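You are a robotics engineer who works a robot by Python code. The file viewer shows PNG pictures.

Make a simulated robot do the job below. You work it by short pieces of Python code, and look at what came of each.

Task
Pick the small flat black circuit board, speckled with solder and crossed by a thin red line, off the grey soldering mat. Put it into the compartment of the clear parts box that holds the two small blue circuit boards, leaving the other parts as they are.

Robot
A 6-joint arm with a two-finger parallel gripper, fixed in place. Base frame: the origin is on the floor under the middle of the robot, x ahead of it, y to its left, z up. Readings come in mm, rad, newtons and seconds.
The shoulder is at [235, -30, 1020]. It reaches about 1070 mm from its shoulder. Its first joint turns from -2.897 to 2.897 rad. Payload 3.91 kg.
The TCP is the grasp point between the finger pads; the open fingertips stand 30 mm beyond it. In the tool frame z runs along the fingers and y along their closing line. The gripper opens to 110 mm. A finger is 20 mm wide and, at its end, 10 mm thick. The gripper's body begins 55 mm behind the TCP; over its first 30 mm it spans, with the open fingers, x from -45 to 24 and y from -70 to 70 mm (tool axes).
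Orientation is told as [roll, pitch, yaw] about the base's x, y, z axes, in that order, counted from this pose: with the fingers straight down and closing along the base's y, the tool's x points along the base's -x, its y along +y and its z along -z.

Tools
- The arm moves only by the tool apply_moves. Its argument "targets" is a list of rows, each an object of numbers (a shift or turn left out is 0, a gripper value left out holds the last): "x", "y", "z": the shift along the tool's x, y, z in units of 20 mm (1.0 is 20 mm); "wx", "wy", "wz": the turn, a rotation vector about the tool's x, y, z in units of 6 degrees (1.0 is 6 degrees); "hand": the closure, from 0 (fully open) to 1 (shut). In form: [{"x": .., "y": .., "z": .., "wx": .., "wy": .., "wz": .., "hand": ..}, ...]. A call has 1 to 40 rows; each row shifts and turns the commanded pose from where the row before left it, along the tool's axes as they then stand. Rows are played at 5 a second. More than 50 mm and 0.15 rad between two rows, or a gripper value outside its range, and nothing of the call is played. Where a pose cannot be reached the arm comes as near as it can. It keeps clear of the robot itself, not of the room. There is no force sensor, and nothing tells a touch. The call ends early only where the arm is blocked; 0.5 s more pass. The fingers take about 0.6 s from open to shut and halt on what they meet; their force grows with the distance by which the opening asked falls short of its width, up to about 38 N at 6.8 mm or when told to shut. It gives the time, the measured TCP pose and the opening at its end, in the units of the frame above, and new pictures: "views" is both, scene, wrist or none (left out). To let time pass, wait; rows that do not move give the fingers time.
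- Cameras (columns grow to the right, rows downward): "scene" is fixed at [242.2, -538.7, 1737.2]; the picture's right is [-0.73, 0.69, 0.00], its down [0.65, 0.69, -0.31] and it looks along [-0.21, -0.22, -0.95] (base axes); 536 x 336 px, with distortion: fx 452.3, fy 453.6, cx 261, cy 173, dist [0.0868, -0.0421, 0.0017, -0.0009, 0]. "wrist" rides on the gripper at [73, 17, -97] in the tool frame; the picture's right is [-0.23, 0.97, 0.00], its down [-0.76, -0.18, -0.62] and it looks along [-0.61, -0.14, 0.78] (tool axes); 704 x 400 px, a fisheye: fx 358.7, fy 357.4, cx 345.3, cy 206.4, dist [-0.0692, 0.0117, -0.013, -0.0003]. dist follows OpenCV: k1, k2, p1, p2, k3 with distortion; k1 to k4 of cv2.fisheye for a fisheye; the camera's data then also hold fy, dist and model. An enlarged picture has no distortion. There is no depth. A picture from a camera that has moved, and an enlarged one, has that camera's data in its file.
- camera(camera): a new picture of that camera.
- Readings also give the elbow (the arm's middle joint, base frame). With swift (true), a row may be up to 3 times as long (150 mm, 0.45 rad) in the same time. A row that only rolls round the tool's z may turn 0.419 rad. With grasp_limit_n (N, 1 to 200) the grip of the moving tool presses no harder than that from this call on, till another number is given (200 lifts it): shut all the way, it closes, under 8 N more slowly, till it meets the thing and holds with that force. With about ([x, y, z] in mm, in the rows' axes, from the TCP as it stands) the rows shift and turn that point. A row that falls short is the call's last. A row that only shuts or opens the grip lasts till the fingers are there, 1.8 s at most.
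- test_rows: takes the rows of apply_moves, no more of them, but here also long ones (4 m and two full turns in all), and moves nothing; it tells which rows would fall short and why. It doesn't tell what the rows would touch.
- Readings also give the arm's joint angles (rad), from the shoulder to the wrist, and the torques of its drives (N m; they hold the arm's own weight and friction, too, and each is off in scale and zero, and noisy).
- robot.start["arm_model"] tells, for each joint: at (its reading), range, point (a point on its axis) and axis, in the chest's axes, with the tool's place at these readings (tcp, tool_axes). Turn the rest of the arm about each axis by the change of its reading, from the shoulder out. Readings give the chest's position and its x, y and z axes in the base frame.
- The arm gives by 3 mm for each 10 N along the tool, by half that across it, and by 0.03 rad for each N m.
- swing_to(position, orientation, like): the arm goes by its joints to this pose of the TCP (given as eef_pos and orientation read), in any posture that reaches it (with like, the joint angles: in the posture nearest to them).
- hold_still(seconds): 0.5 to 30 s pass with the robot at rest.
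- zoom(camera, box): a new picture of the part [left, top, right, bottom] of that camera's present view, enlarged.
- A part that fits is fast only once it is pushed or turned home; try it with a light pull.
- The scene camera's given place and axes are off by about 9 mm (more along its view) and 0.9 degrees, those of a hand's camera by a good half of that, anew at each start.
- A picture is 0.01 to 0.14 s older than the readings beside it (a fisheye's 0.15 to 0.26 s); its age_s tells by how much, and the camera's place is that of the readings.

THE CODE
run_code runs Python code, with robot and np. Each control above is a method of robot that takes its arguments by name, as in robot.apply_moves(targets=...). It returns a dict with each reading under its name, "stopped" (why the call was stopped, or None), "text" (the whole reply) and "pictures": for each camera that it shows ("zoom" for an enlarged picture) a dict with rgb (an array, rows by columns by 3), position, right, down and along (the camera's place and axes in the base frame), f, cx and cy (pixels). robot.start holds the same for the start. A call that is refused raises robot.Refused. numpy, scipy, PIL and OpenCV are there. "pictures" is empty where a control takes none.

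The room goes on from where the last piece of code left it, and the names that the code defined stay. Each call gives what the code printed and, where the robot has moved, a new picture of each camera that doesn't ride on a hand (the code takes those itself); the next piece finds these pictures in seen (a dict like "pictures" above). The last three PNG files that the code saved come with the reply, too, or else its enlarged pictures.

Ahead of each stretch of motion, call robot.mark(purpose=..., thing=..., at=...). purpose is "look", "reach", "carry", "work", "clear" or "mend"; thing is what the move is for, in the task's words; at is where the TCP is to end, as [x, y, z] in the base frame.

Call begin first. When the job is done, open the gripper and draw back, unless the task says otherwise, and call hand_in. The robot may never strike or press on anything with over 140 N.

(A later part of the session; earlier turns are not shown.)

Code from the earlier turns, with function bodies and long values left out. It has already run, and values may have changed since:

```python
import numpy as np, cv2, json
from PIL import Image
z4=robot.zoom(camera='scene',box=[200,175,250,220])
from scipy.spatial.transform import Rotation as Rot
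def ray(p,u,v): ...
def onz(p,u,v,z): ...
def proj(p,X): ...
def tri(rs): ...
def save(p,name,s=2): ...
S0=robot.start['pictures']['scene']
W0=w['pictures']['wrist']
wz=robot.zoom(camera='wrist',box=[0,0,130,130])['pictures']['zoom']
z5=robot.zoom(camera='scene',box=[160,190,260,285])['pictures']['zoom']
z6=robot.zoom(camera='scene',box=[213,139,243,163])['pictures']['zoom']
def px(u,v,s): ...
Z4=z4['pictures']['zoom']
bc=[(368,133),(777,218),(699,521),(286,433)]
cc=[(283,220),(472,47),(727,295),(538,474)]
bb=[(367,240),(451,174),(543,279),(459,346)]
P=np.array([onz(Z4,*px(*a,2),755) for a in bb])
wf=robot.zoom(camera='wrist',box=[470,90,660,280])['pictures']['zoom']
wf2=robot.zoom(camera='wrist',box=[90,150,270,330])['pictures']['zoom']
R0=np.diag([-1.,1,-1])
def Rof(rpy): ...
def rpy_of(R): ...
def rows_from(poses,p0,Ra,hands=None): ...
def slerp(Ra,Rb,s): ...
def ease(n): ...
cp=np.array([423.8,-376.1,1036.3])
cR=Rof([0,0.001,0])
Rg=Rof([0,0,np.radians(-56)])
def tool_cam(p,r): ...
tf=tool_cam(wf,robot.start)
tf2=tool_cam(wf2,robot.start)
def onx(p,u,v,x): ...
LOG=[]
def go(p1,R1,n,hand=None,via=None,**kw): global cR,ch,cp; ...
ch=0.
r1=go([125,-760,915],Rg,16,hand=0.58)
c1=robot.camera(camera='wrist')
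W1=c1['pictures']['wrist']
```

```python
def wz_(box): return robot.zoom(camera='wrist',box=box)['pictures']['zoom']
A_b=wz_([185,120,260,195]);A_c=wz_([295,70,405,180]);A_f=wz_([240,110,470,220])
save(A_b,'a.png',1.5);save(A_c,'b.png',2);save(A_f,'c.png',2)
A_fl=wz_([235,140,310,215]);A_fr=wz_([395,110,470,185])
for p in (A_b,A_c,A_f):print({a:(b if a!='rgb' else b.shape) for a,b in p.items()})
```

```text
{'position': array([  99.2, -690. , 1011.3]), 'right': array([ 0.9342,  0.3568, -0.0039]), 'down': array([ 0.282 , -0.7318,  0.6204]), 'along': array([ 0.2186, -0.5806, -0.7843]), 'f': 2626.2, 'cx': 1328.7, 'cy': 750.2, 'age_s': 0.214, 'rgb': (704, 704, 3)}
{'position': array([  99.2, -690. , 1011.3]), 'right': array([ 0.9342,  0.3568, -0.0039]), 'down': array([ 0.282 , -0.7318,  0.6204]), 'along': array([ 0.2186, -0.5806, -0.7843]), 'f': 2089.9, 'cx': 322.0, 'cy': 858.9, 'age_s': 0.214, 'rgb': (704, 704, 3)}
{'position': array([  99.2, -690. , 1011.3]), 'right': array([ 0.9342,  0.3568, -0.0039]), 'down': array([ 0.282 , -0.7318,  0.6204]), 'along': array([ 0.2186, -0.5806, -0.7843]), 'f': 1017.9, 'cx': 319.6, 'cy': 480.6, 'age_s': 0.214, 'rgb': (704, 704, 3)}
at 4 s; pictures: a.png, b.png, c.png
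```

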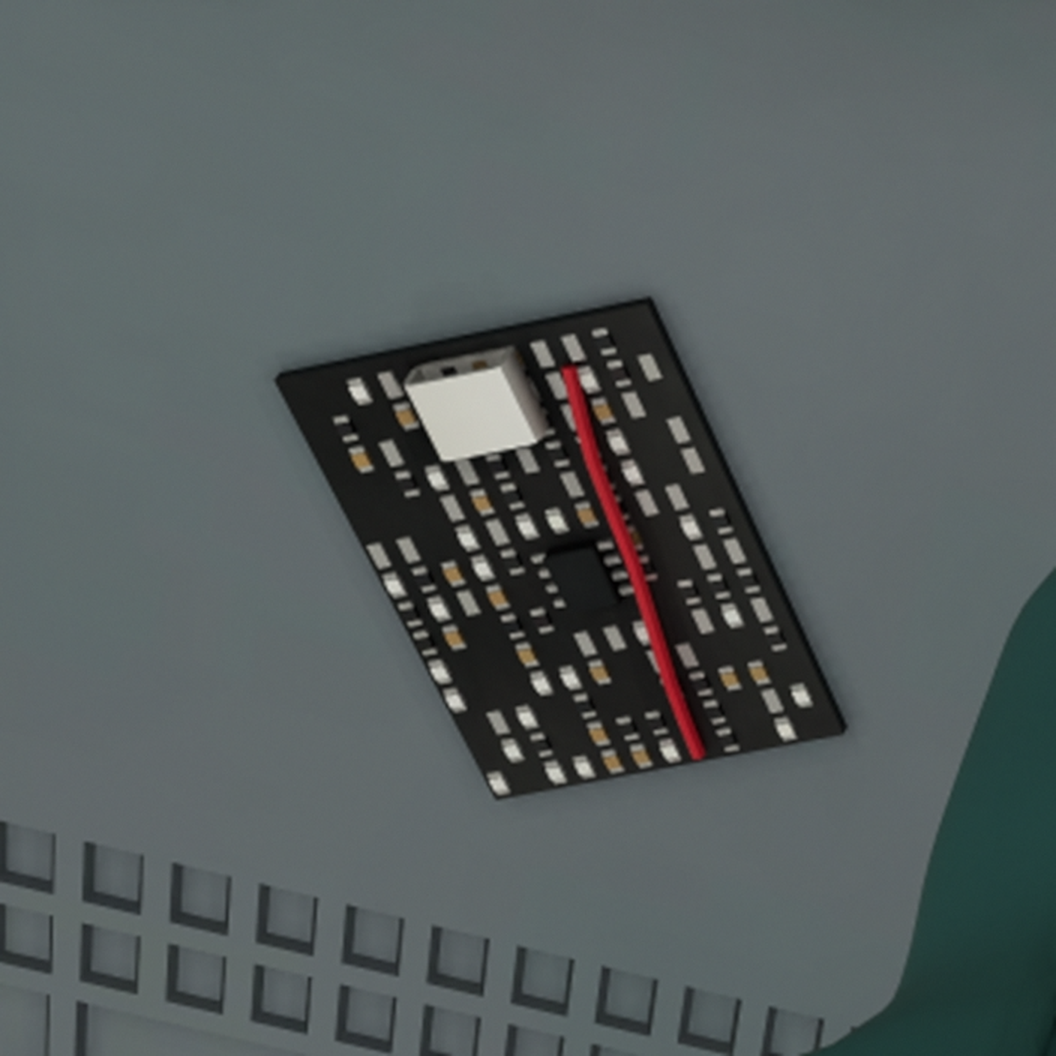

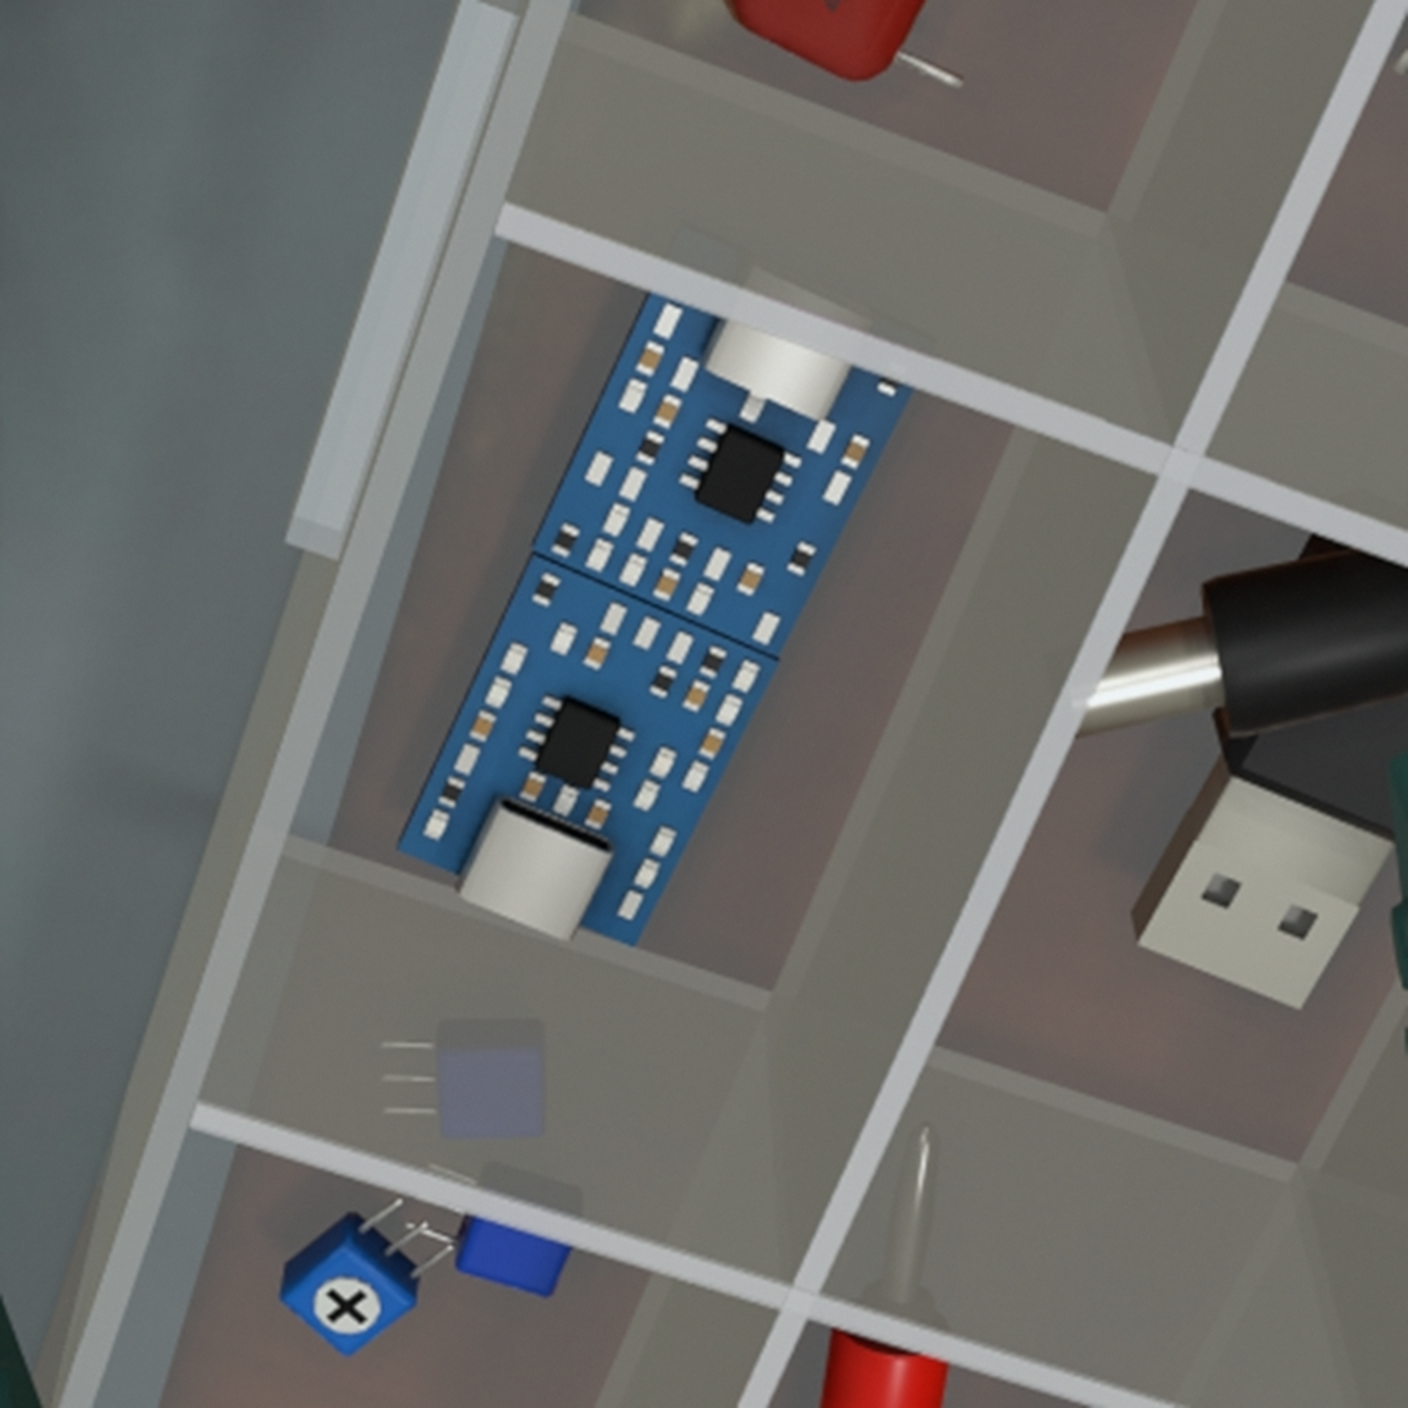

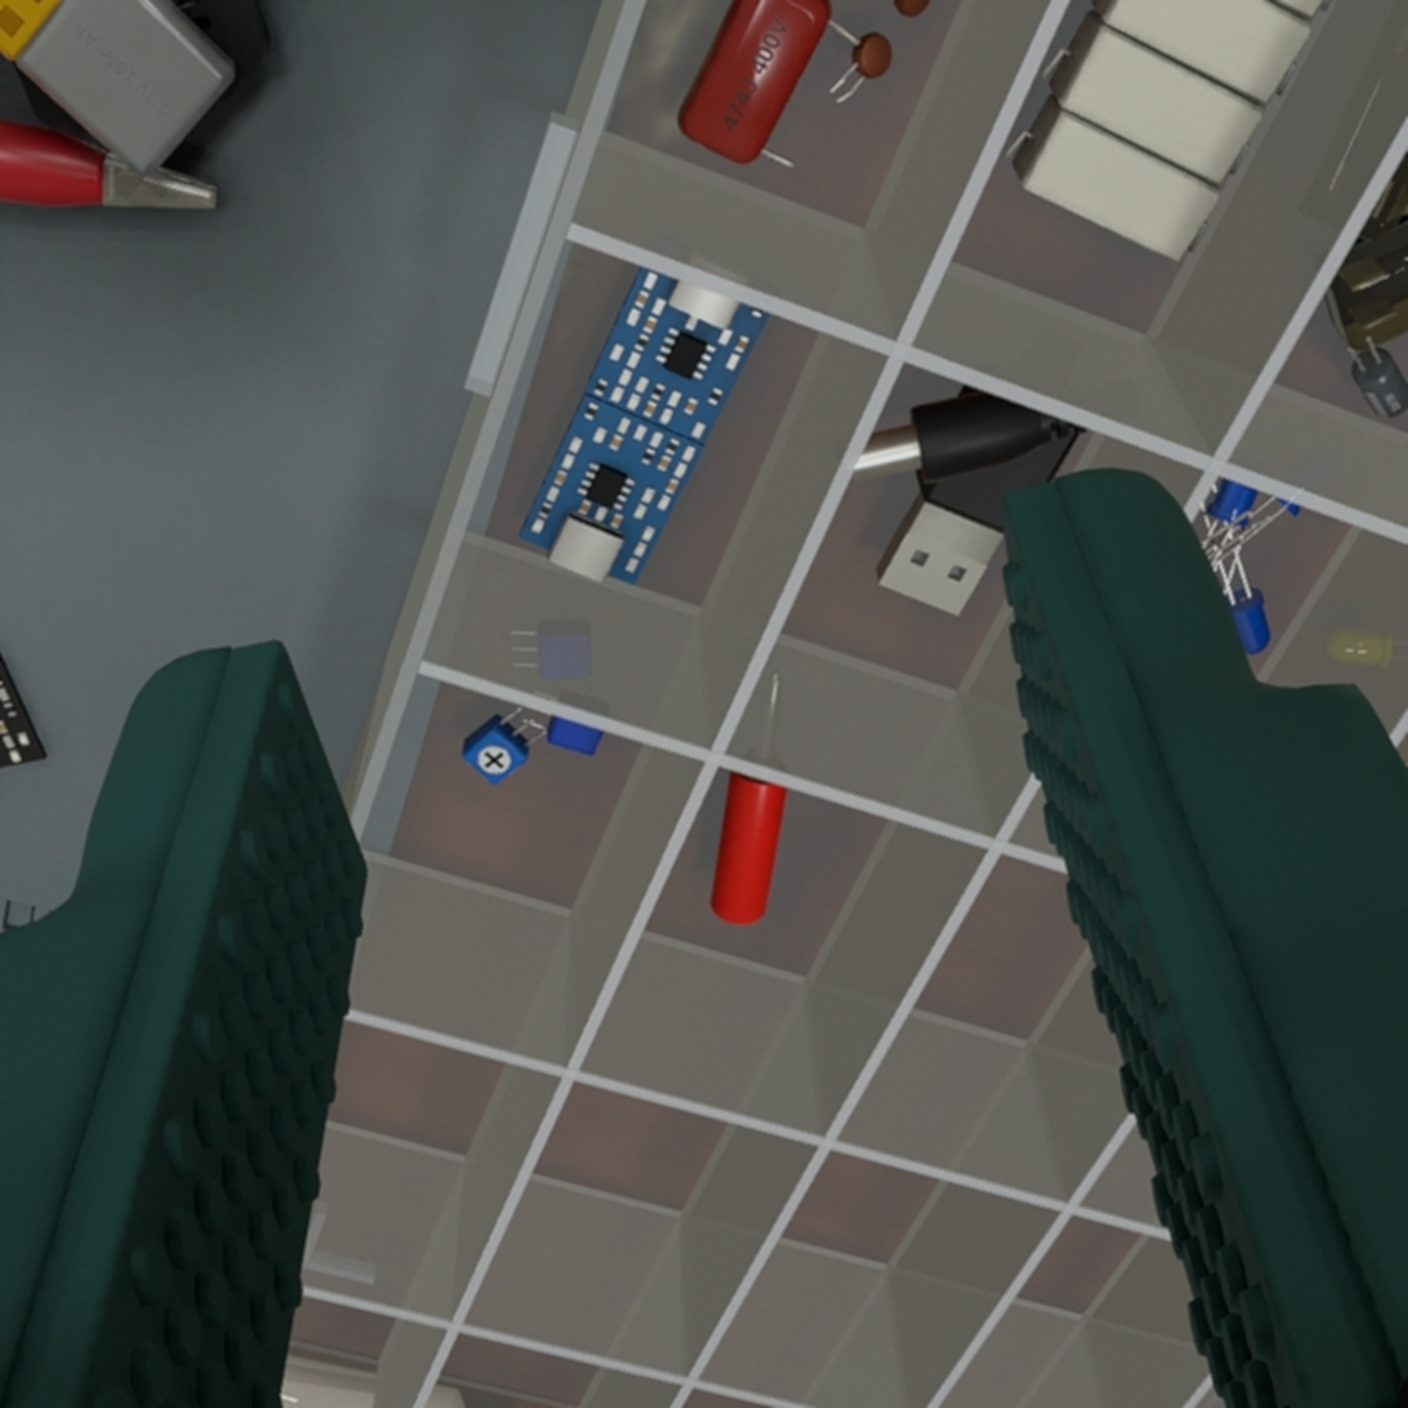

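```python
from scipy.optimize import least_squares
# observations: (point name, picture, view id, u, v)
VIEWS={0:(np.array(robot.start['eef_pos']),Rof(robot.start['orientation'])),1:(np.array(c1['eef_pos']) if 'eef_pos' in c1 else np.array(r1['eef_pos']),Rof(r1['orientation']))}
print(c1.keys())
for k,(p,Rv) in VIEWS.items():
    pic=[W0,W1][k]; print(k,Rv.T@(pic['position']-p),Rv.T@pic['right'],Rv.T@pic['down'],Rv.T@pic['along'])
OBS=[]
def add(pic,view,s,d,sig=1.0):
    for n,(u,v) in d.items():
        uu,vv=px(u,v,s); OBS.append((n,view,(uu-pic['cx'])/pic['f'],(vv-pic['cy'])/pic['f'],sig/pic['f']))
add(z5,'s',3,{'G10':(1146,366),'G20':(1008,497),'G30':(868,636),'G40':(726,775),'G11':(961,181),'G21':(825,314),'G31':(686,447),'G41':(544,583),'G22':(642,131),'G32':(503,262),'G42':(361,394),'G33':(326,79),'G43':(185,209)})
add(Z4,'s',2,{'G12':(283,220),'G11':(538,474),'G22':(90,403),'G02':(466,49),'G01':(722,298),'b0':(451,174),'b1':(543,279),'b2':(459,346)})
add(z6,'s',2,{'c0':(368,133),'c1':(777,218),'c2':(699,518),'c3':(286,430)},1.5)
add(wz,0,2,{'G10':(88,408),'G20':(290,650),'G30':(450,835),'G40':(583,990),'G21':(160,718),'G31':(328,895),'G41':(468,1040),'G22':(32,786),'G32':(208,948),'G42':(352,1085),'G33':(98,1000),'G43':(248,1129)},1.5)
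add(A_f,1,2,{'G21':(1213,465),'G22':(997,848),'G13':(571,1074),'G23':(828,1143),'G33':(1071,1211)})
add(A_c,1,2,{'G11':(1181,466),'G12':(797,1301),'G01':(501,218),'G02':(195,1114),'b0':(399,848),'b1':(533,552),'b2':(778,659)})
add(A_b,1,1.5,{'c1':(276,380),'c2':(651,304),'c3':(843,733),'c0':(496,799)},1.5)
# finger tips (tool frame): name, opening, side
FOBS=[]
def addf(pic,s,wd,d,sig=2.0):
    for n,(u,v) in d.items():
        uu,vv=px(u,v,s); FOBS.append((n,wd,(uu-pic['cx'])/pic['f'],(vv-pic['cy'])/pic['f'],sig/pic['f']))
addf(wf,1.5,110.0,{'Rn':(64,368),'Rf':(59,495)});addf(wf2,1.5,110.,{'Ln':(806,186),'Lf':(887,335)})
addf(A_f,2,46.2,{'Rn':(1003,492),'Ln':(280,641),'Lf':(367,872)})
Cn=np.array([73,17,-97.]); 
Rv=VIEWS[1][1]; Mn=np.stack([Rv.T@W1[k] for k in('right','down','along')],1)
Mn=Rot.from_matrix(Mn).as_matrix(); Cn=Rv.T@(W1['position']-VIEWS[1][0]);print(Cn,Mn)
Ms=Rot.from_matrix(np.stack([S0[k] for k in('right','down','along')],1)).as_matrix();Cs=S0['position']
def BA(verbose=True,posesig=(0.4,0.002)):
    names=sorted({o[0] for o in OBS}); names=[n for n in names if len({o[1] for o in OBS if o[0]==n})>1]
    obs=[o for o in OBS if o[0] in names]; vs=sorted(VIEWS)
    def cam(view,x):
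        if view=='s': return Cs+x[6:9],Ms@Rot.from_rotvec(x[9:12]).as_matrix()
        i=16+6*vs.index(view);p,Rv=VIEWS[view];p=p+x[i:i+3];Rv=Rot.from_rotvec(x[i+3:i+6]).as_matrix()@Rv
        return p+Rv@(Cn+x[0:3]),Rv@Mn@Rot.from_rotvec(x[3:6]).as_matrix()
    n0=16+6*len(vs);x0=np.zeros(n0+3*len(names))
    for k,n in enumerate(names):
        rs=[]
        for o in obs:
            if o[0]==n:
                C,M=cam(o[1],x0);d=M@np.array([o[2],o[3],1]);rs.append((C,d/np.linalg.norm(d)))
        x0[n0+3*k:n0+3*k+3]=tri(rs)[0]
    def fpt(n,wd,x):
        return np.array([(10+x[12])*(1 if n[1]=='n' else -1),(wd/2+x[13])*(1 if n[0]=='R' else -1),30+x[14]])
    def res(x):
        cams={v:cam(v,x) for v in vs+['s']};r=[]
        P={n:x[n0+3*k:n0+3*k+3] for k,n in enumerate(names)}
        for o in obs:
            C,M=cams[o[1]];c=M.T@(P[o[0]]-C);r+=[(c[0]/c[2]-o[2])/o[4],(c[1]/c[2]-o[3])/o[4]]
        M=Mn@Rot.from_rotvec(x[3:6]).as_matrix()
        for o in FOBS:
            c=M.T@(fpt(o[0],o[1],x)-Cn-x[0:3]);r+=[(c[0]/c[2]-o[2])/o[4],(c[1]/c[2]-o[3])/o[4]]
        r+=list(x[0:3]/6)+list(x[3:6]/0.01)+list(x[6:9]/10)+list(x[9:12]/0.016)+[x[12]/1,x[13]/1,x[14]/0.5,x[15]]
        for i in range(len(vs)): r+=list(x[16+6*i:19+6*i]/posesig[0])+list(x[19+6*i:22+6*i]/posesig[1])
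        for grp,sg in (([n for n in names if n[0]=='G'],0.3),([n for n in names if n[0]=='c'],0.1)):
            zz=np.array([P[n][2] for n in grp]);r+=list((zz-zz.mean())/sg)
        return np.array(r)
    so=least_squares(res,x0,loss='soft_l1',f_scale=2,x_scale='jac');x=so.x
    P={n:x[n0+3*k:n0+3*k+3] for k,n in enumerate(names)}
    cov=np.linalg.inv(so.jac.T@so.jac);sd=np.sqrt(np.diag(cov))
    if verbose:
        print('cost',so.cost,'wrist',x[:3].round(2),sd[:3].round(2),np.degrees(x[3:6]).round(2),'scene',x[6:9].round(1),np.degrees(x[9:12]).round(2),'finger',x[12:15].round(2))
        for i,v in enumerate(vs):print('view',v,x[16+6*i:19+6*i].round(2),x[19+6*i:22+6*i].round(4))
        r=so.fun
        print('big',[(o[0],o[1],r[2*i:2*i+2].round(1)) for i,o in enumerate(obs+FOBS) if np.abs(r[2*i:2*i+2]).max()>2])
        for k,n in enumerate(names):
            if n[0] in 'cb' or n in('G01','G02','G11','G12'):print(n,P[n].round(2),sd[n0+3*k:n0+3*k+3].round(2))
    return x,P,cam
x,P,cam=BA()
```

```text
dict_keys(['stopped', 'text', 'taken', 'pictures'])
0 [ 74.28406657  16.5        -94.57757373] [-2.27600776e-01  9.73800000e-01 -8.28016758e-05] [-0.76123237 -0.1781     -0.6236865 ] [-0.60724807 -0.1419      0.78178178]
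1 [ 72.88588639  17.84712991 -96.82658477] [-2.28926504e-01  9.73469846e-01 -4.51718434e-04] [-0.76271931 -0.17973713 -0.6212127 ] [-0.60480245 -0.14174502  0.78366521]
[ 72.88588639  17.84712991 -96.82658477] [[-2.28916378e-01 -7.62762714e-01 -6.04806030e-01]
 [ 9.73445951e-01 -1.79705527e-01 -1.41805871e-01]
 [-5.22755490e-04 -6.21207667e-01  7.83645813e-01]]
cost 11.630360498230742 wrist [-3.27 -4.9   7.79] [0.67 0.55 1.04] [ 0.24  0.72 -0.33] scene [10.8  8.4 18.6] [ 0.04 -0.58  0.34] finger [-0.27  0.81 -0.01]
view 0 [-0.03 -0.04  0.01] [-0.0003 -0.0003 -0.0004]
view 1 [ 0.02  0.03 -0.03] [ 0.0008 -0.0003  0.0005]
big []
G01 [ 116.97 -764.26  788.21] [0.57 0.93 1.69]
G02 [ 118.47 -819.79  788.21] [0.63 1.18 1.68]
G11 [ 155.04 -763.23  788.22] [0.65 0.95 1.68]
G12 [ 156.41 -818.75  788.22] [0.72 1.19 1.67]
b0 [ 128.61 -817.38  750.71] [0.72 1.33 2.12]
b1 [ 129.6  -794.9   751.04] [0.7  1.25 2.21]
b2 [ 146.48 -795.42  752.15] [0.74 1.23 2.07]
c0 [  52.21 -892.92  749.15] [0.86 1.67 2.11]
c1 [  32.2  -862.53  749.14] [0.84 1.49 2.11]
c2 [  55.93 -846.82  749.14] [0.76 1.4  2.11]
c3 [  75.76 -877.31  749.14] [0.79 1.58 2.11]
at 4 s; pictures: none, as the robot has not moved
```

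```python
Rg=Rof([0,0,np.radians(-56.7)])
robot.mark(purpose='reach',thing='small flat black circuit board',at=[51,-866,778])
r2=go([51.3,-865.7,798],Rg,10,via=[55,-860,885])
W2=robot.camera(camera='wrist')['pictures']['wrist'];save(W2,'a.png',2)
VIEWS[2]=(np.array(r2['eef_pos']),Rof(r2['orientation']))
Rv=VIEWS[2][1];print(Rv.T@(W2['position']-VIEWS[2][0]),Rv.T@W2['right'],Rv.T@W2['down'],Rv.T@W2['along'])
```

```text
clock: 6.0
eef_pos: [50.8, -866.4, 798.1]
orientation: [0.0, -0.001, -0.992]
gripper_width: 46.2
joint angles: [1.789, 1.358, 0.0, 0.464, 0.002, 1.319, -0.796]
joint torques: [0.18, -38.7, 0.35, -11.48, -0.01, 0.16, -0.07]
elbow: [141.4, -449.1, 1069.0]
joints allow a turn about the tool's z of: [3.665, -2.094]
chest position: [233.9, -0.5, 1021.3]
chest axes: [[1.0, 0.0, -0.0001], [0.0, 1.0, 0.0002], [0.0001, -0.0002, 1.0]]
cmd [  51.3 -865.7  798. ] [ 0.      0.     -0.9896]
[ 73.77672464  16.37763423 -96.87382515] [-2.27514848e-01  9.73748655e-01 -8.72485626e-04] [-0.76104441 -0.17830462 -0.62363927] [-0.60744194 -0.141208    0.78160783]
at 6 s; pictures: scene, a.png
```

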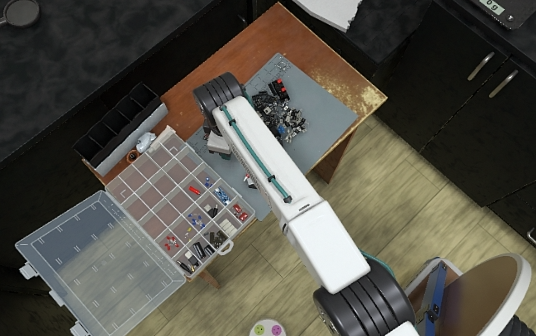

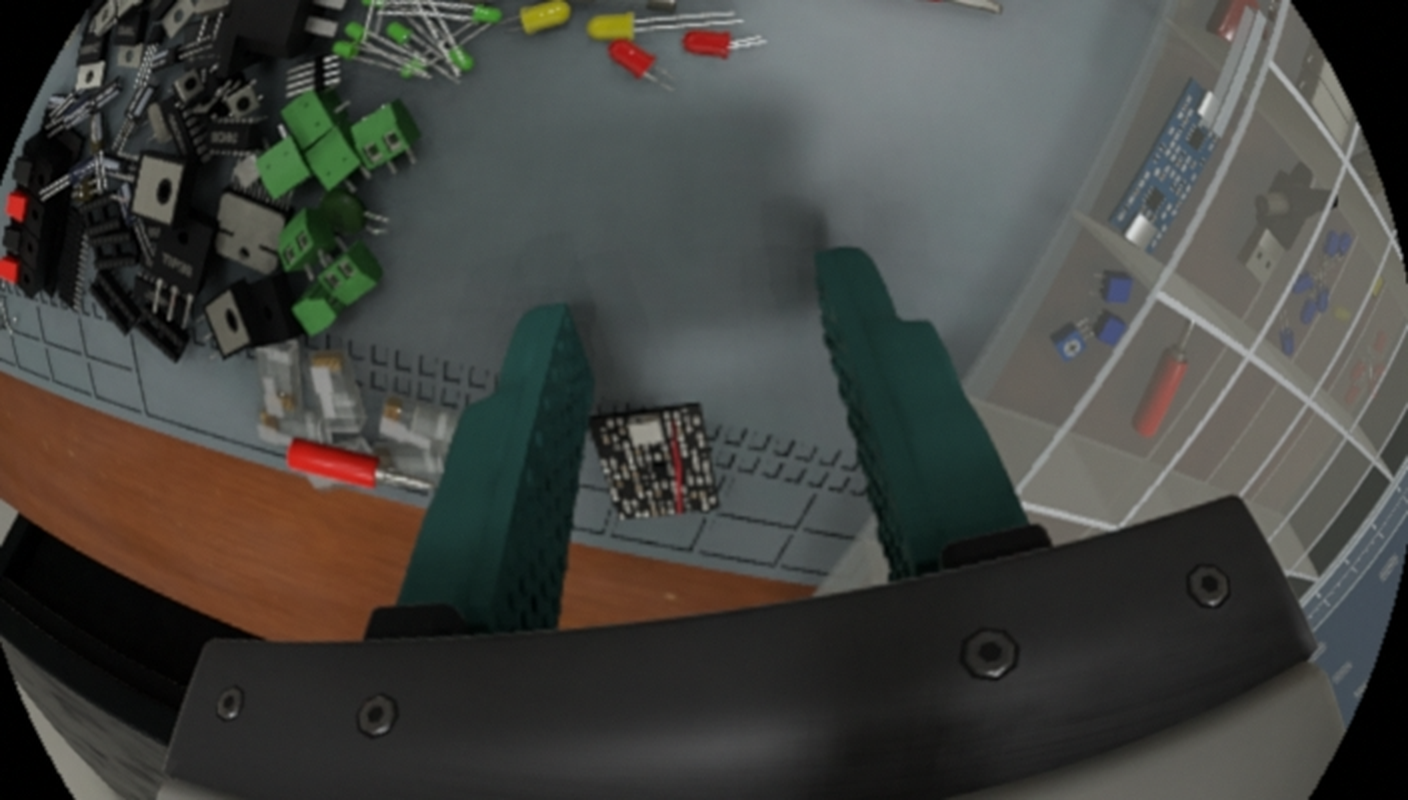

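```python
B_b=wz_([280,185,380,275]);save(B_b,'a.png',1.5)
B_w=wz_([240,90,470,290]);save(B_w,'b.png',2)
W2b=robot.camera(camera='wrist')['pictures']['wrist'];save(W2b,'c.png',2)
C,M=cam(1,x)
def corr(pic,view,x=None):
    p,Rv=VIEWS[view];q=dict(pic);q['position']=p+Rv@(Cn+x[:3]);M=Rv@Mn@Rot.from_rotvec(x[3:6]).as_matrix()
    q['right'],q['down'],q['along']=M.T;return q
W2c=corr(W2,2,x)
print(proj(W2c,[P['c%d'%i] for i in range(4)])*2)
for a in [(622,519),(590,418),(699,403),(719,508)]:print(onz(W2c,*px(*a,2),749).round(1))
for n in('G02','G01','G12','G11','b0'):print(n,proj(W2c,P[n])*2)
```

```text
[[662.86815493 371.34479295]
 [621.23785868 233.86246586]
 [754.85935877 205.93267192]
 [781.67451012 348.79182583]]
[  57.9 -944.6  749. ]
[  39.7 -912.5  749. ]
[  63.4 -898.7  749. ]
[  81.7 -931.   749. ]
G02 [[1132.22626206  297.3700614 ]]
G01 [[1250.1576408    62.10614653]]
G12 [[1229.18836463  358.84713391]]
G11 [[1331.93687351  162.828101  ]]
b0 [[1086.10322217  225.25648679]]
at 6 s; pictures: a.png, b.png, c.png
```

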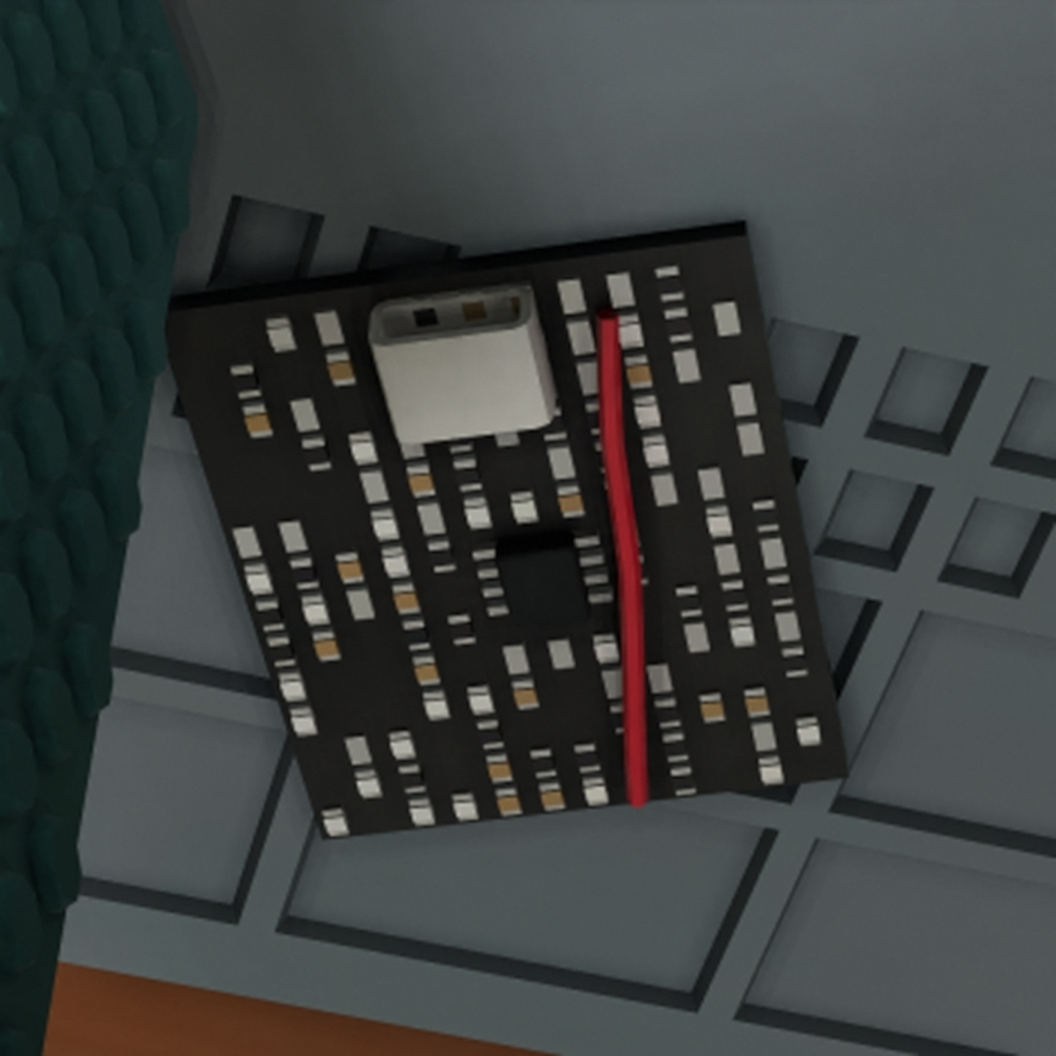

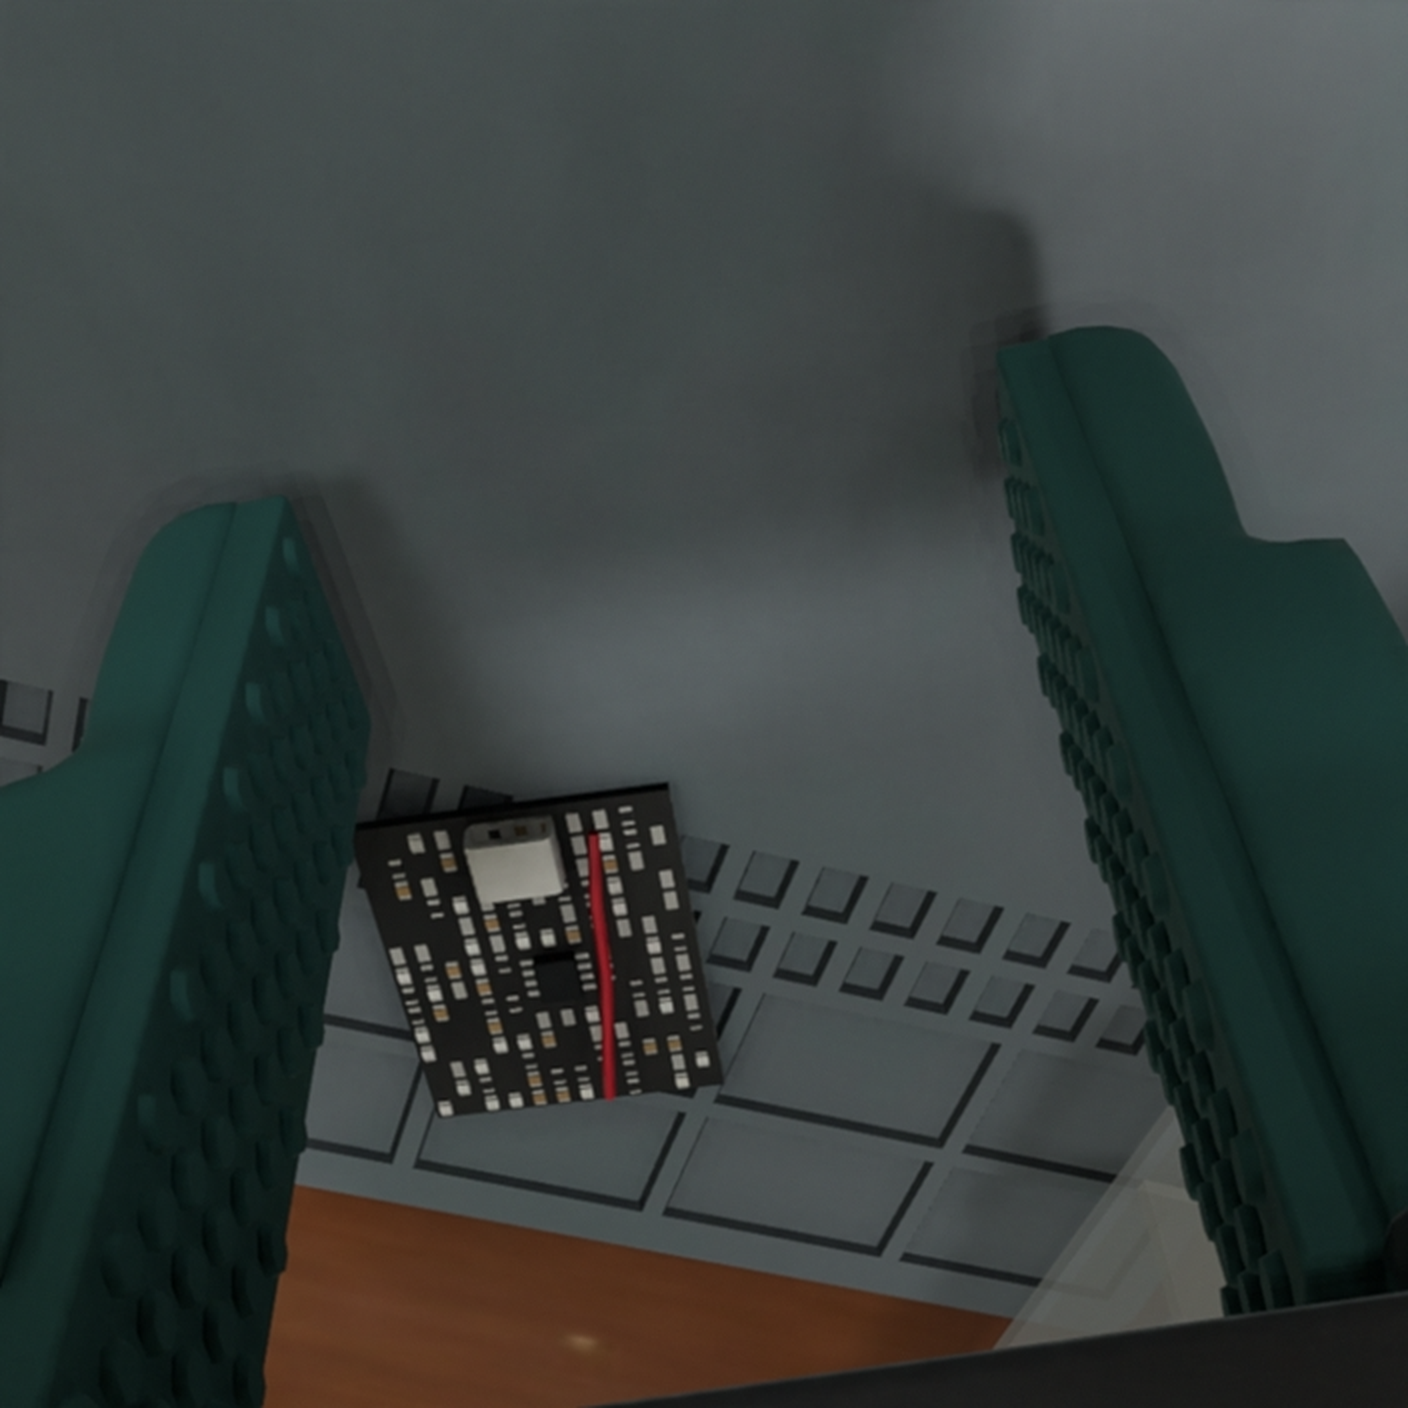

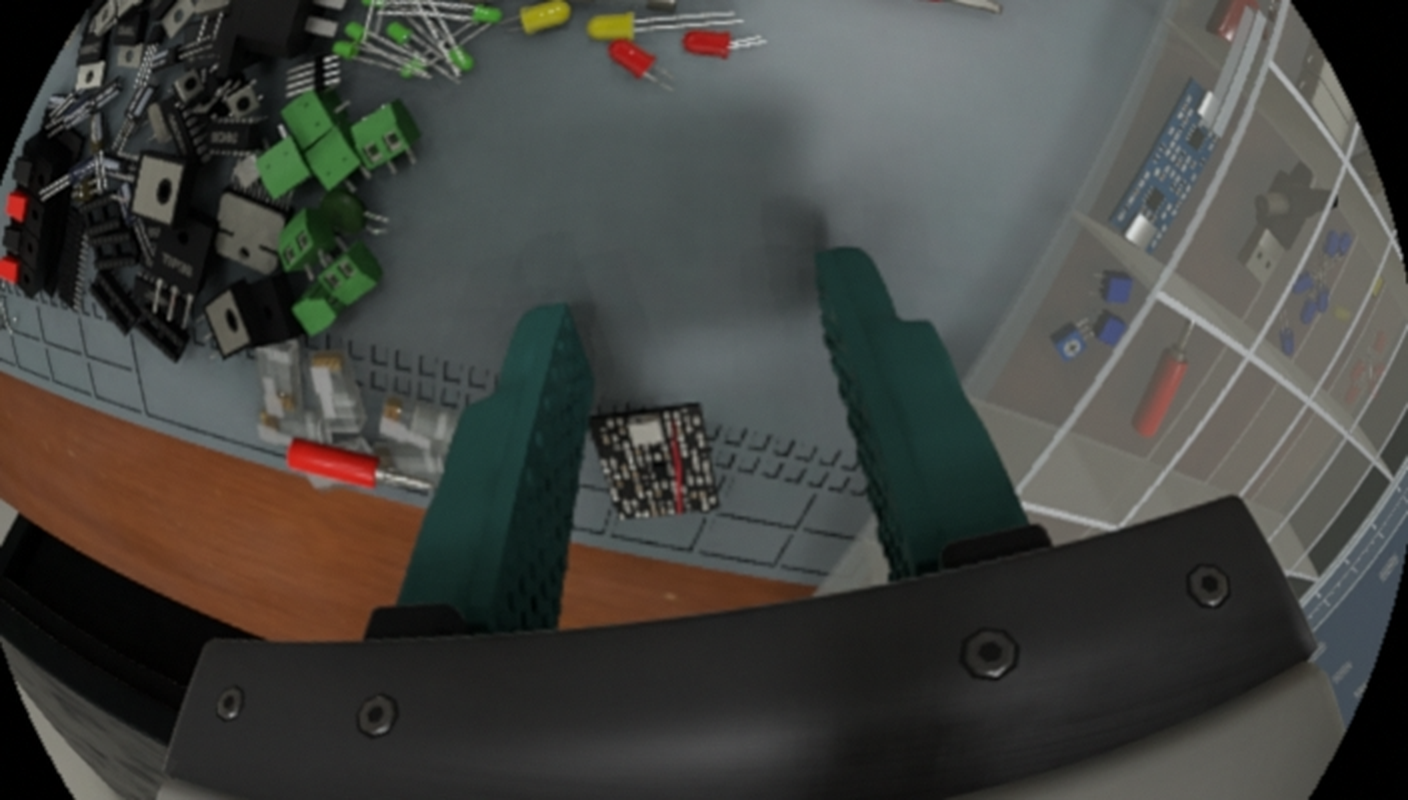

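```python
z5b=robot.zoom(camera='scene',box=[160,190,260,285])['pictures']['zoom']
print(np.abs(z5b['rgb'].astype(int)-z5['rgb']).mean())
g=lambda p:cv2.cvtColor(p['rgb'],cv2.COLOR_RGB2GRAY).astype(np.float32)
print(cv2.phaseCorrelate(g(z5),g(z5b)))
B_c=wz_([520,15,690,200]);save(B_c,'a.png',2)
B_l=wz_([230,0,400,100]);save(B_l,'b.png',1.5)
Image.fromarray(np.vstack([z5['rgb'],z5b['rgb']])).resize((1072,1328)).save('c.png')
```

```text
4.488972681771863
((-0.05947990738957287, -0.01035423383041234), 0.8743150579978409)
at 6 s; pictures: a.png, b.png, c.png
```

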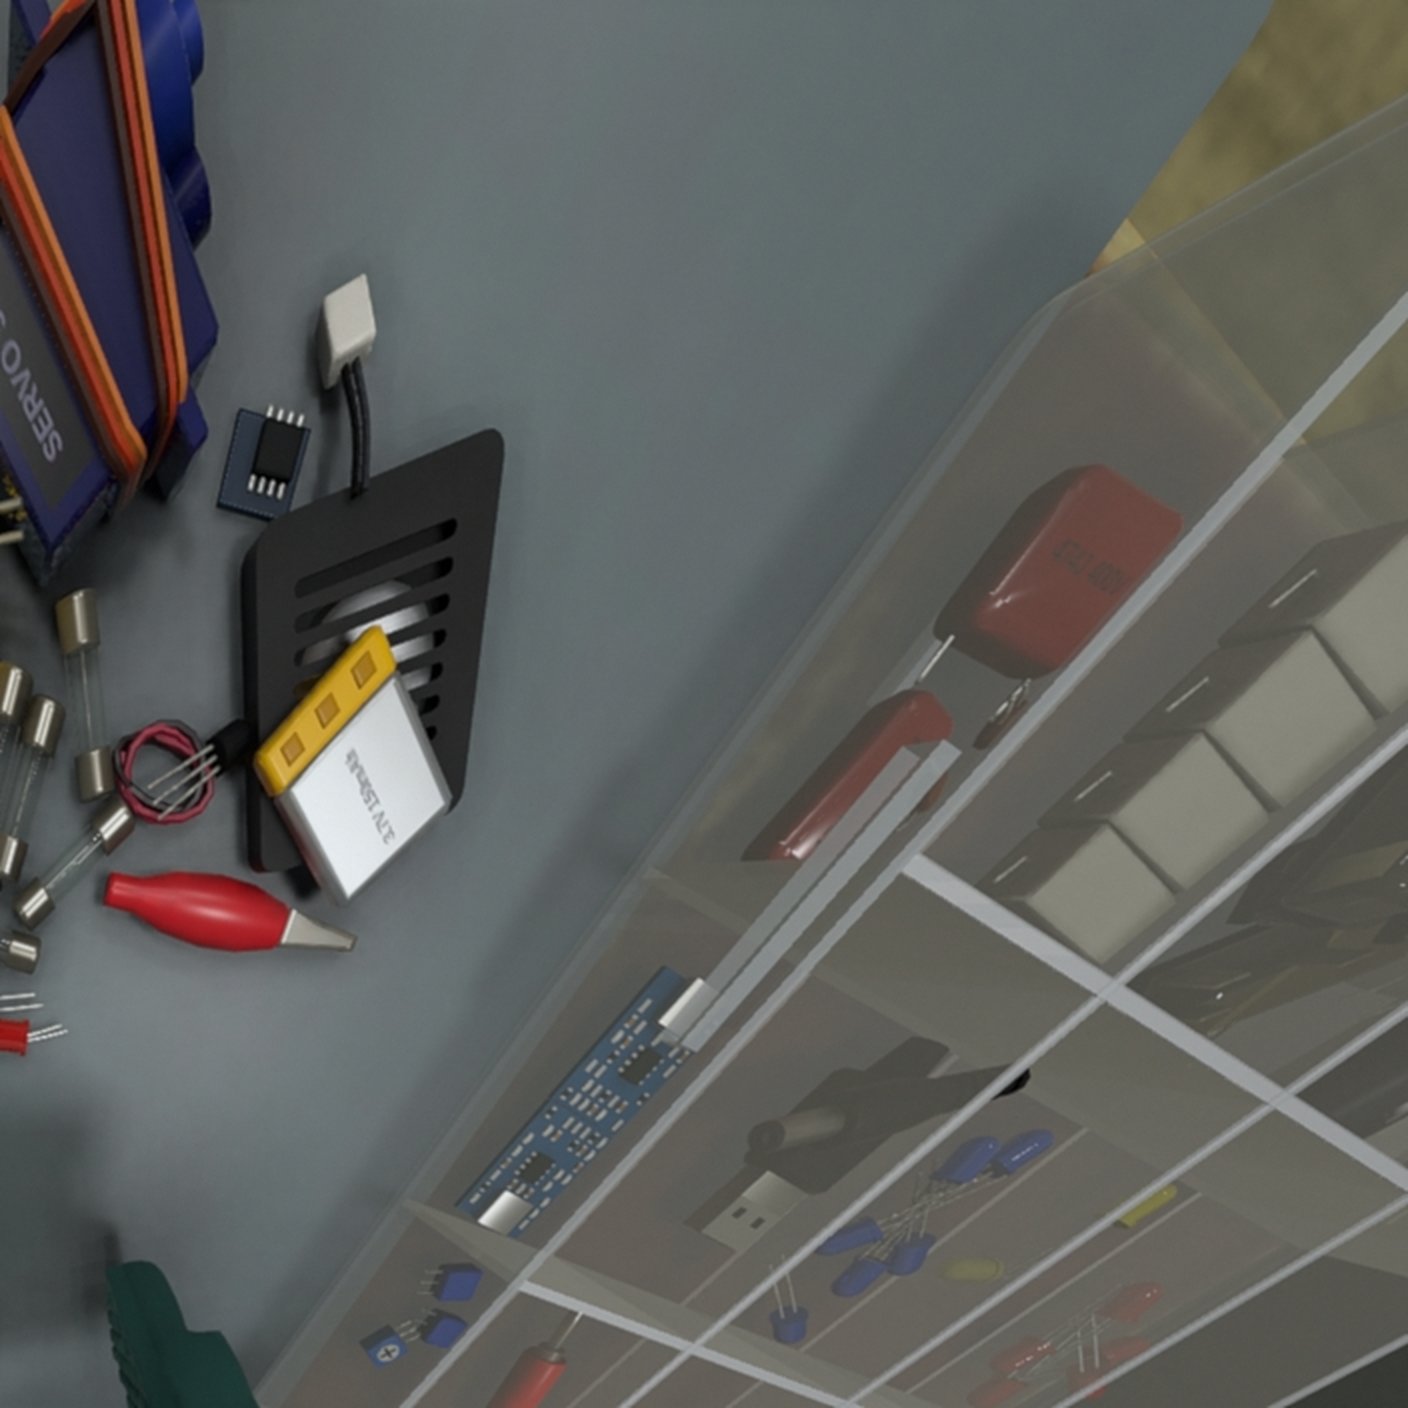

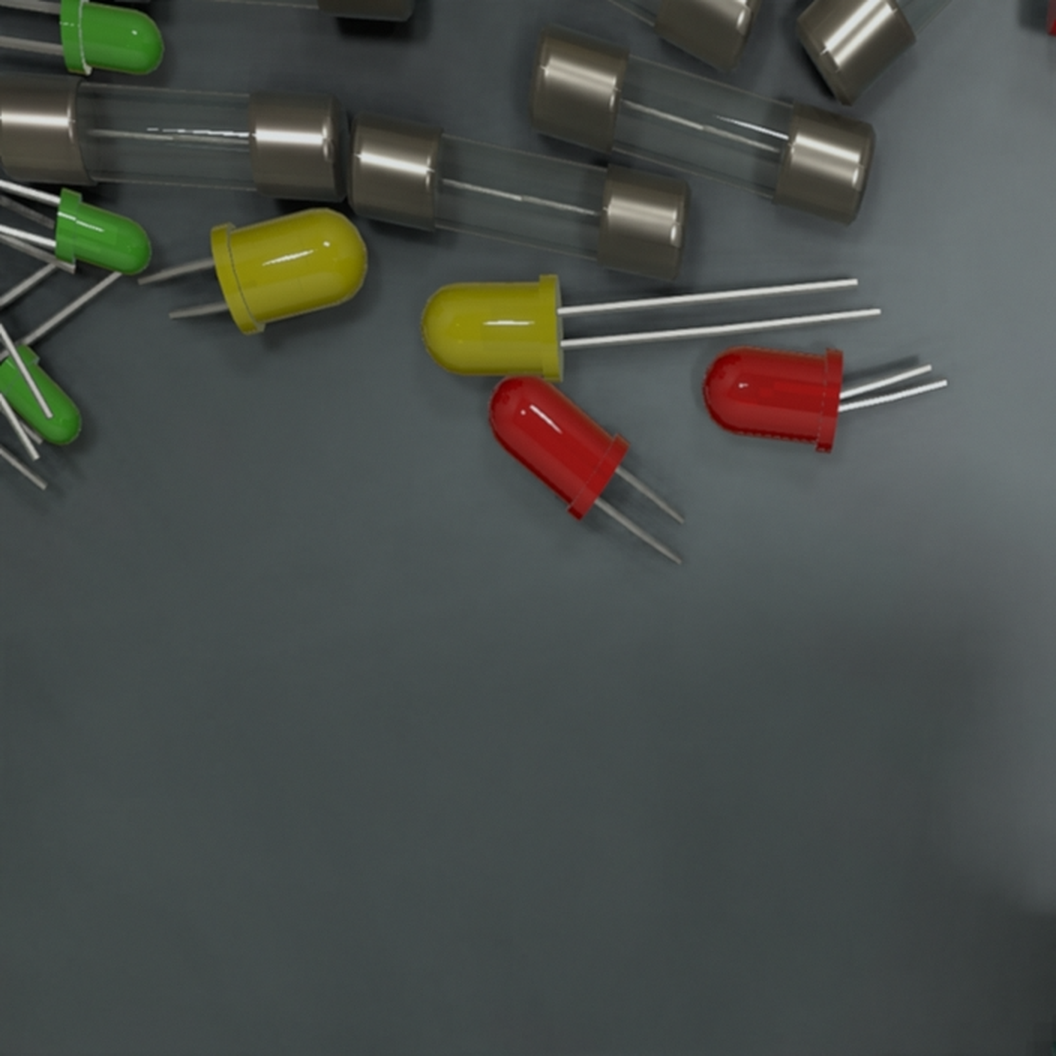

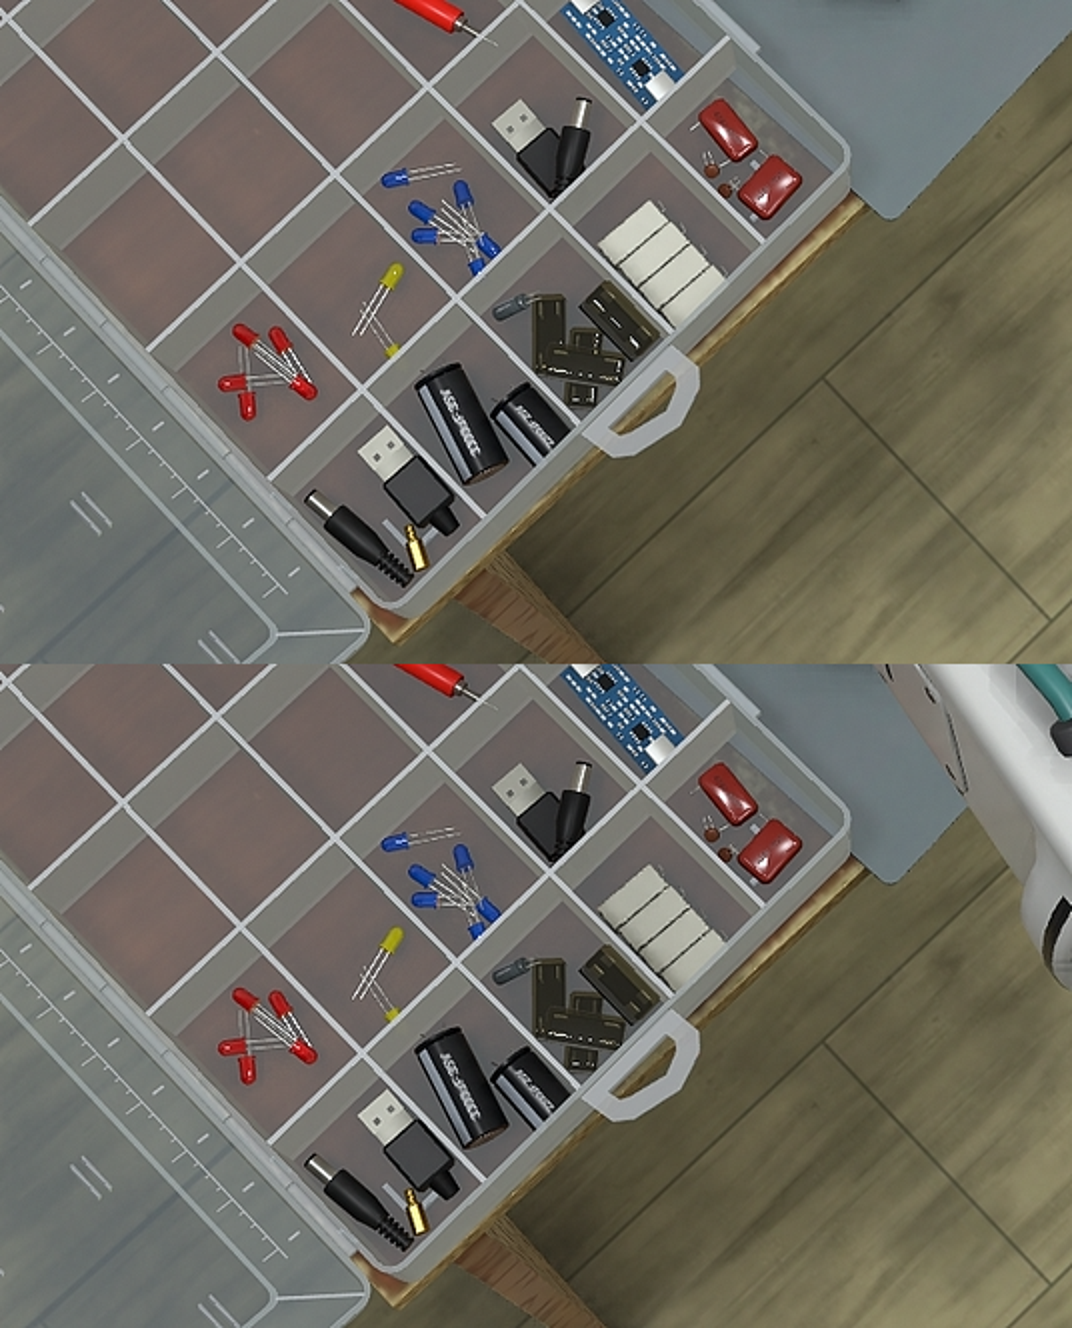

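```python
add(B_c,2,2,{'G01':(907,862),'G11':(1112,990),'G21':(1279,1102),'G02':(520,1284),'G12':(692,1347),'G22':(851,1401),'b0':(455,1206)},1.5)
x,P,cam=BA()
def corr(pic,view,x):
    q=dict(pic);C,M=cam(view,x);q['position']=C;q['right'],q['down'],q['along']=M.T;return q
nb=[(323,839),(167,310),(747,234),(848,775)]
zt=P['c0'][2]
Q=np.array([onz(corr(B_b,2,x),*px(*a,1.5),zt) for a in nb]);print(Q.round(1),Q.mean(0))
for i in range(4):
    d=Q[(i+1)%4]-Q[i];e=P['c%d'%((i+1)%4)]-P['c%d'%i];print(np.linalg.norm(d).round(1),np.degrees(np.arctan2(d[1],d[0])).round(1),np.linalg.norm(e).round(1))
```

```text
cost 26.641990691806864 wrist [-3.6  -5.25  6.72] [0.64 0.42 1.03] [ 0.61  0.81 -0.35] scene [7.6 1.9 9.4] [-0.27 -0.44  0.07] finger [-0.24  0.99 -0.02]
view 0 [-0.2  -0.19  0.08] [-0.0013  0.0006 -0.0014]
view 1 [1.07 0.63 0.09] [ 0.0019 -0.0028  0.0021]
view 2 [-0.56 -0.35 -0.18] [-0.0007  0.0008 -0.0004]
big [('G22', 2, array([-1. ,  2.2]))]
G01 [ 117.74 -761.56  792.26] [0.64 0.63 1.26]
G02 [ 119.33 -815.95  792.32] [0.67 0.71 1.27]
G11 [ 155.18 -760.38  792.42] [0.69 0.65 1.26]
G12 [ 156.61 -814.82  792.34] [0.73 0.72 1.27]
b0 [ 129.29 -813.05  755.99] [0.74 0.78 1.51]
b1 [ 130.26 -791.25  755.86] [0.72 0.86 1.86]
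b2 [ 146.86 -791.73  756.91] [0.75 0.84 1.72]
c0 [  54.41 -888.06  752.86] [0.78 1.18 1.8 ]
c1 [  34.57 -858.31  752.86] [0.77 1.06 1.8 ]
c2 [  57.87 -842.84  752.86] [0.72 1.   1.8 ]
c3 [  77.52 -872.7   752.86] [0.75 1.11 1.8 ]
[[  56.  -941.5  752.9]
 [  38.7 -910.1  752.9]
 [  62.5 -896.5  752.9]
 [  80.1 -927.5  752.9]] [  59.34636558 -918.88119766  752.86230755]
35.8 118.9 35.8
27.3 29.7 28.0
35.7 -60.4 35.7
27.8 -149.9 27.8
at 6 s; pictures: none, as the robot has not moved
```

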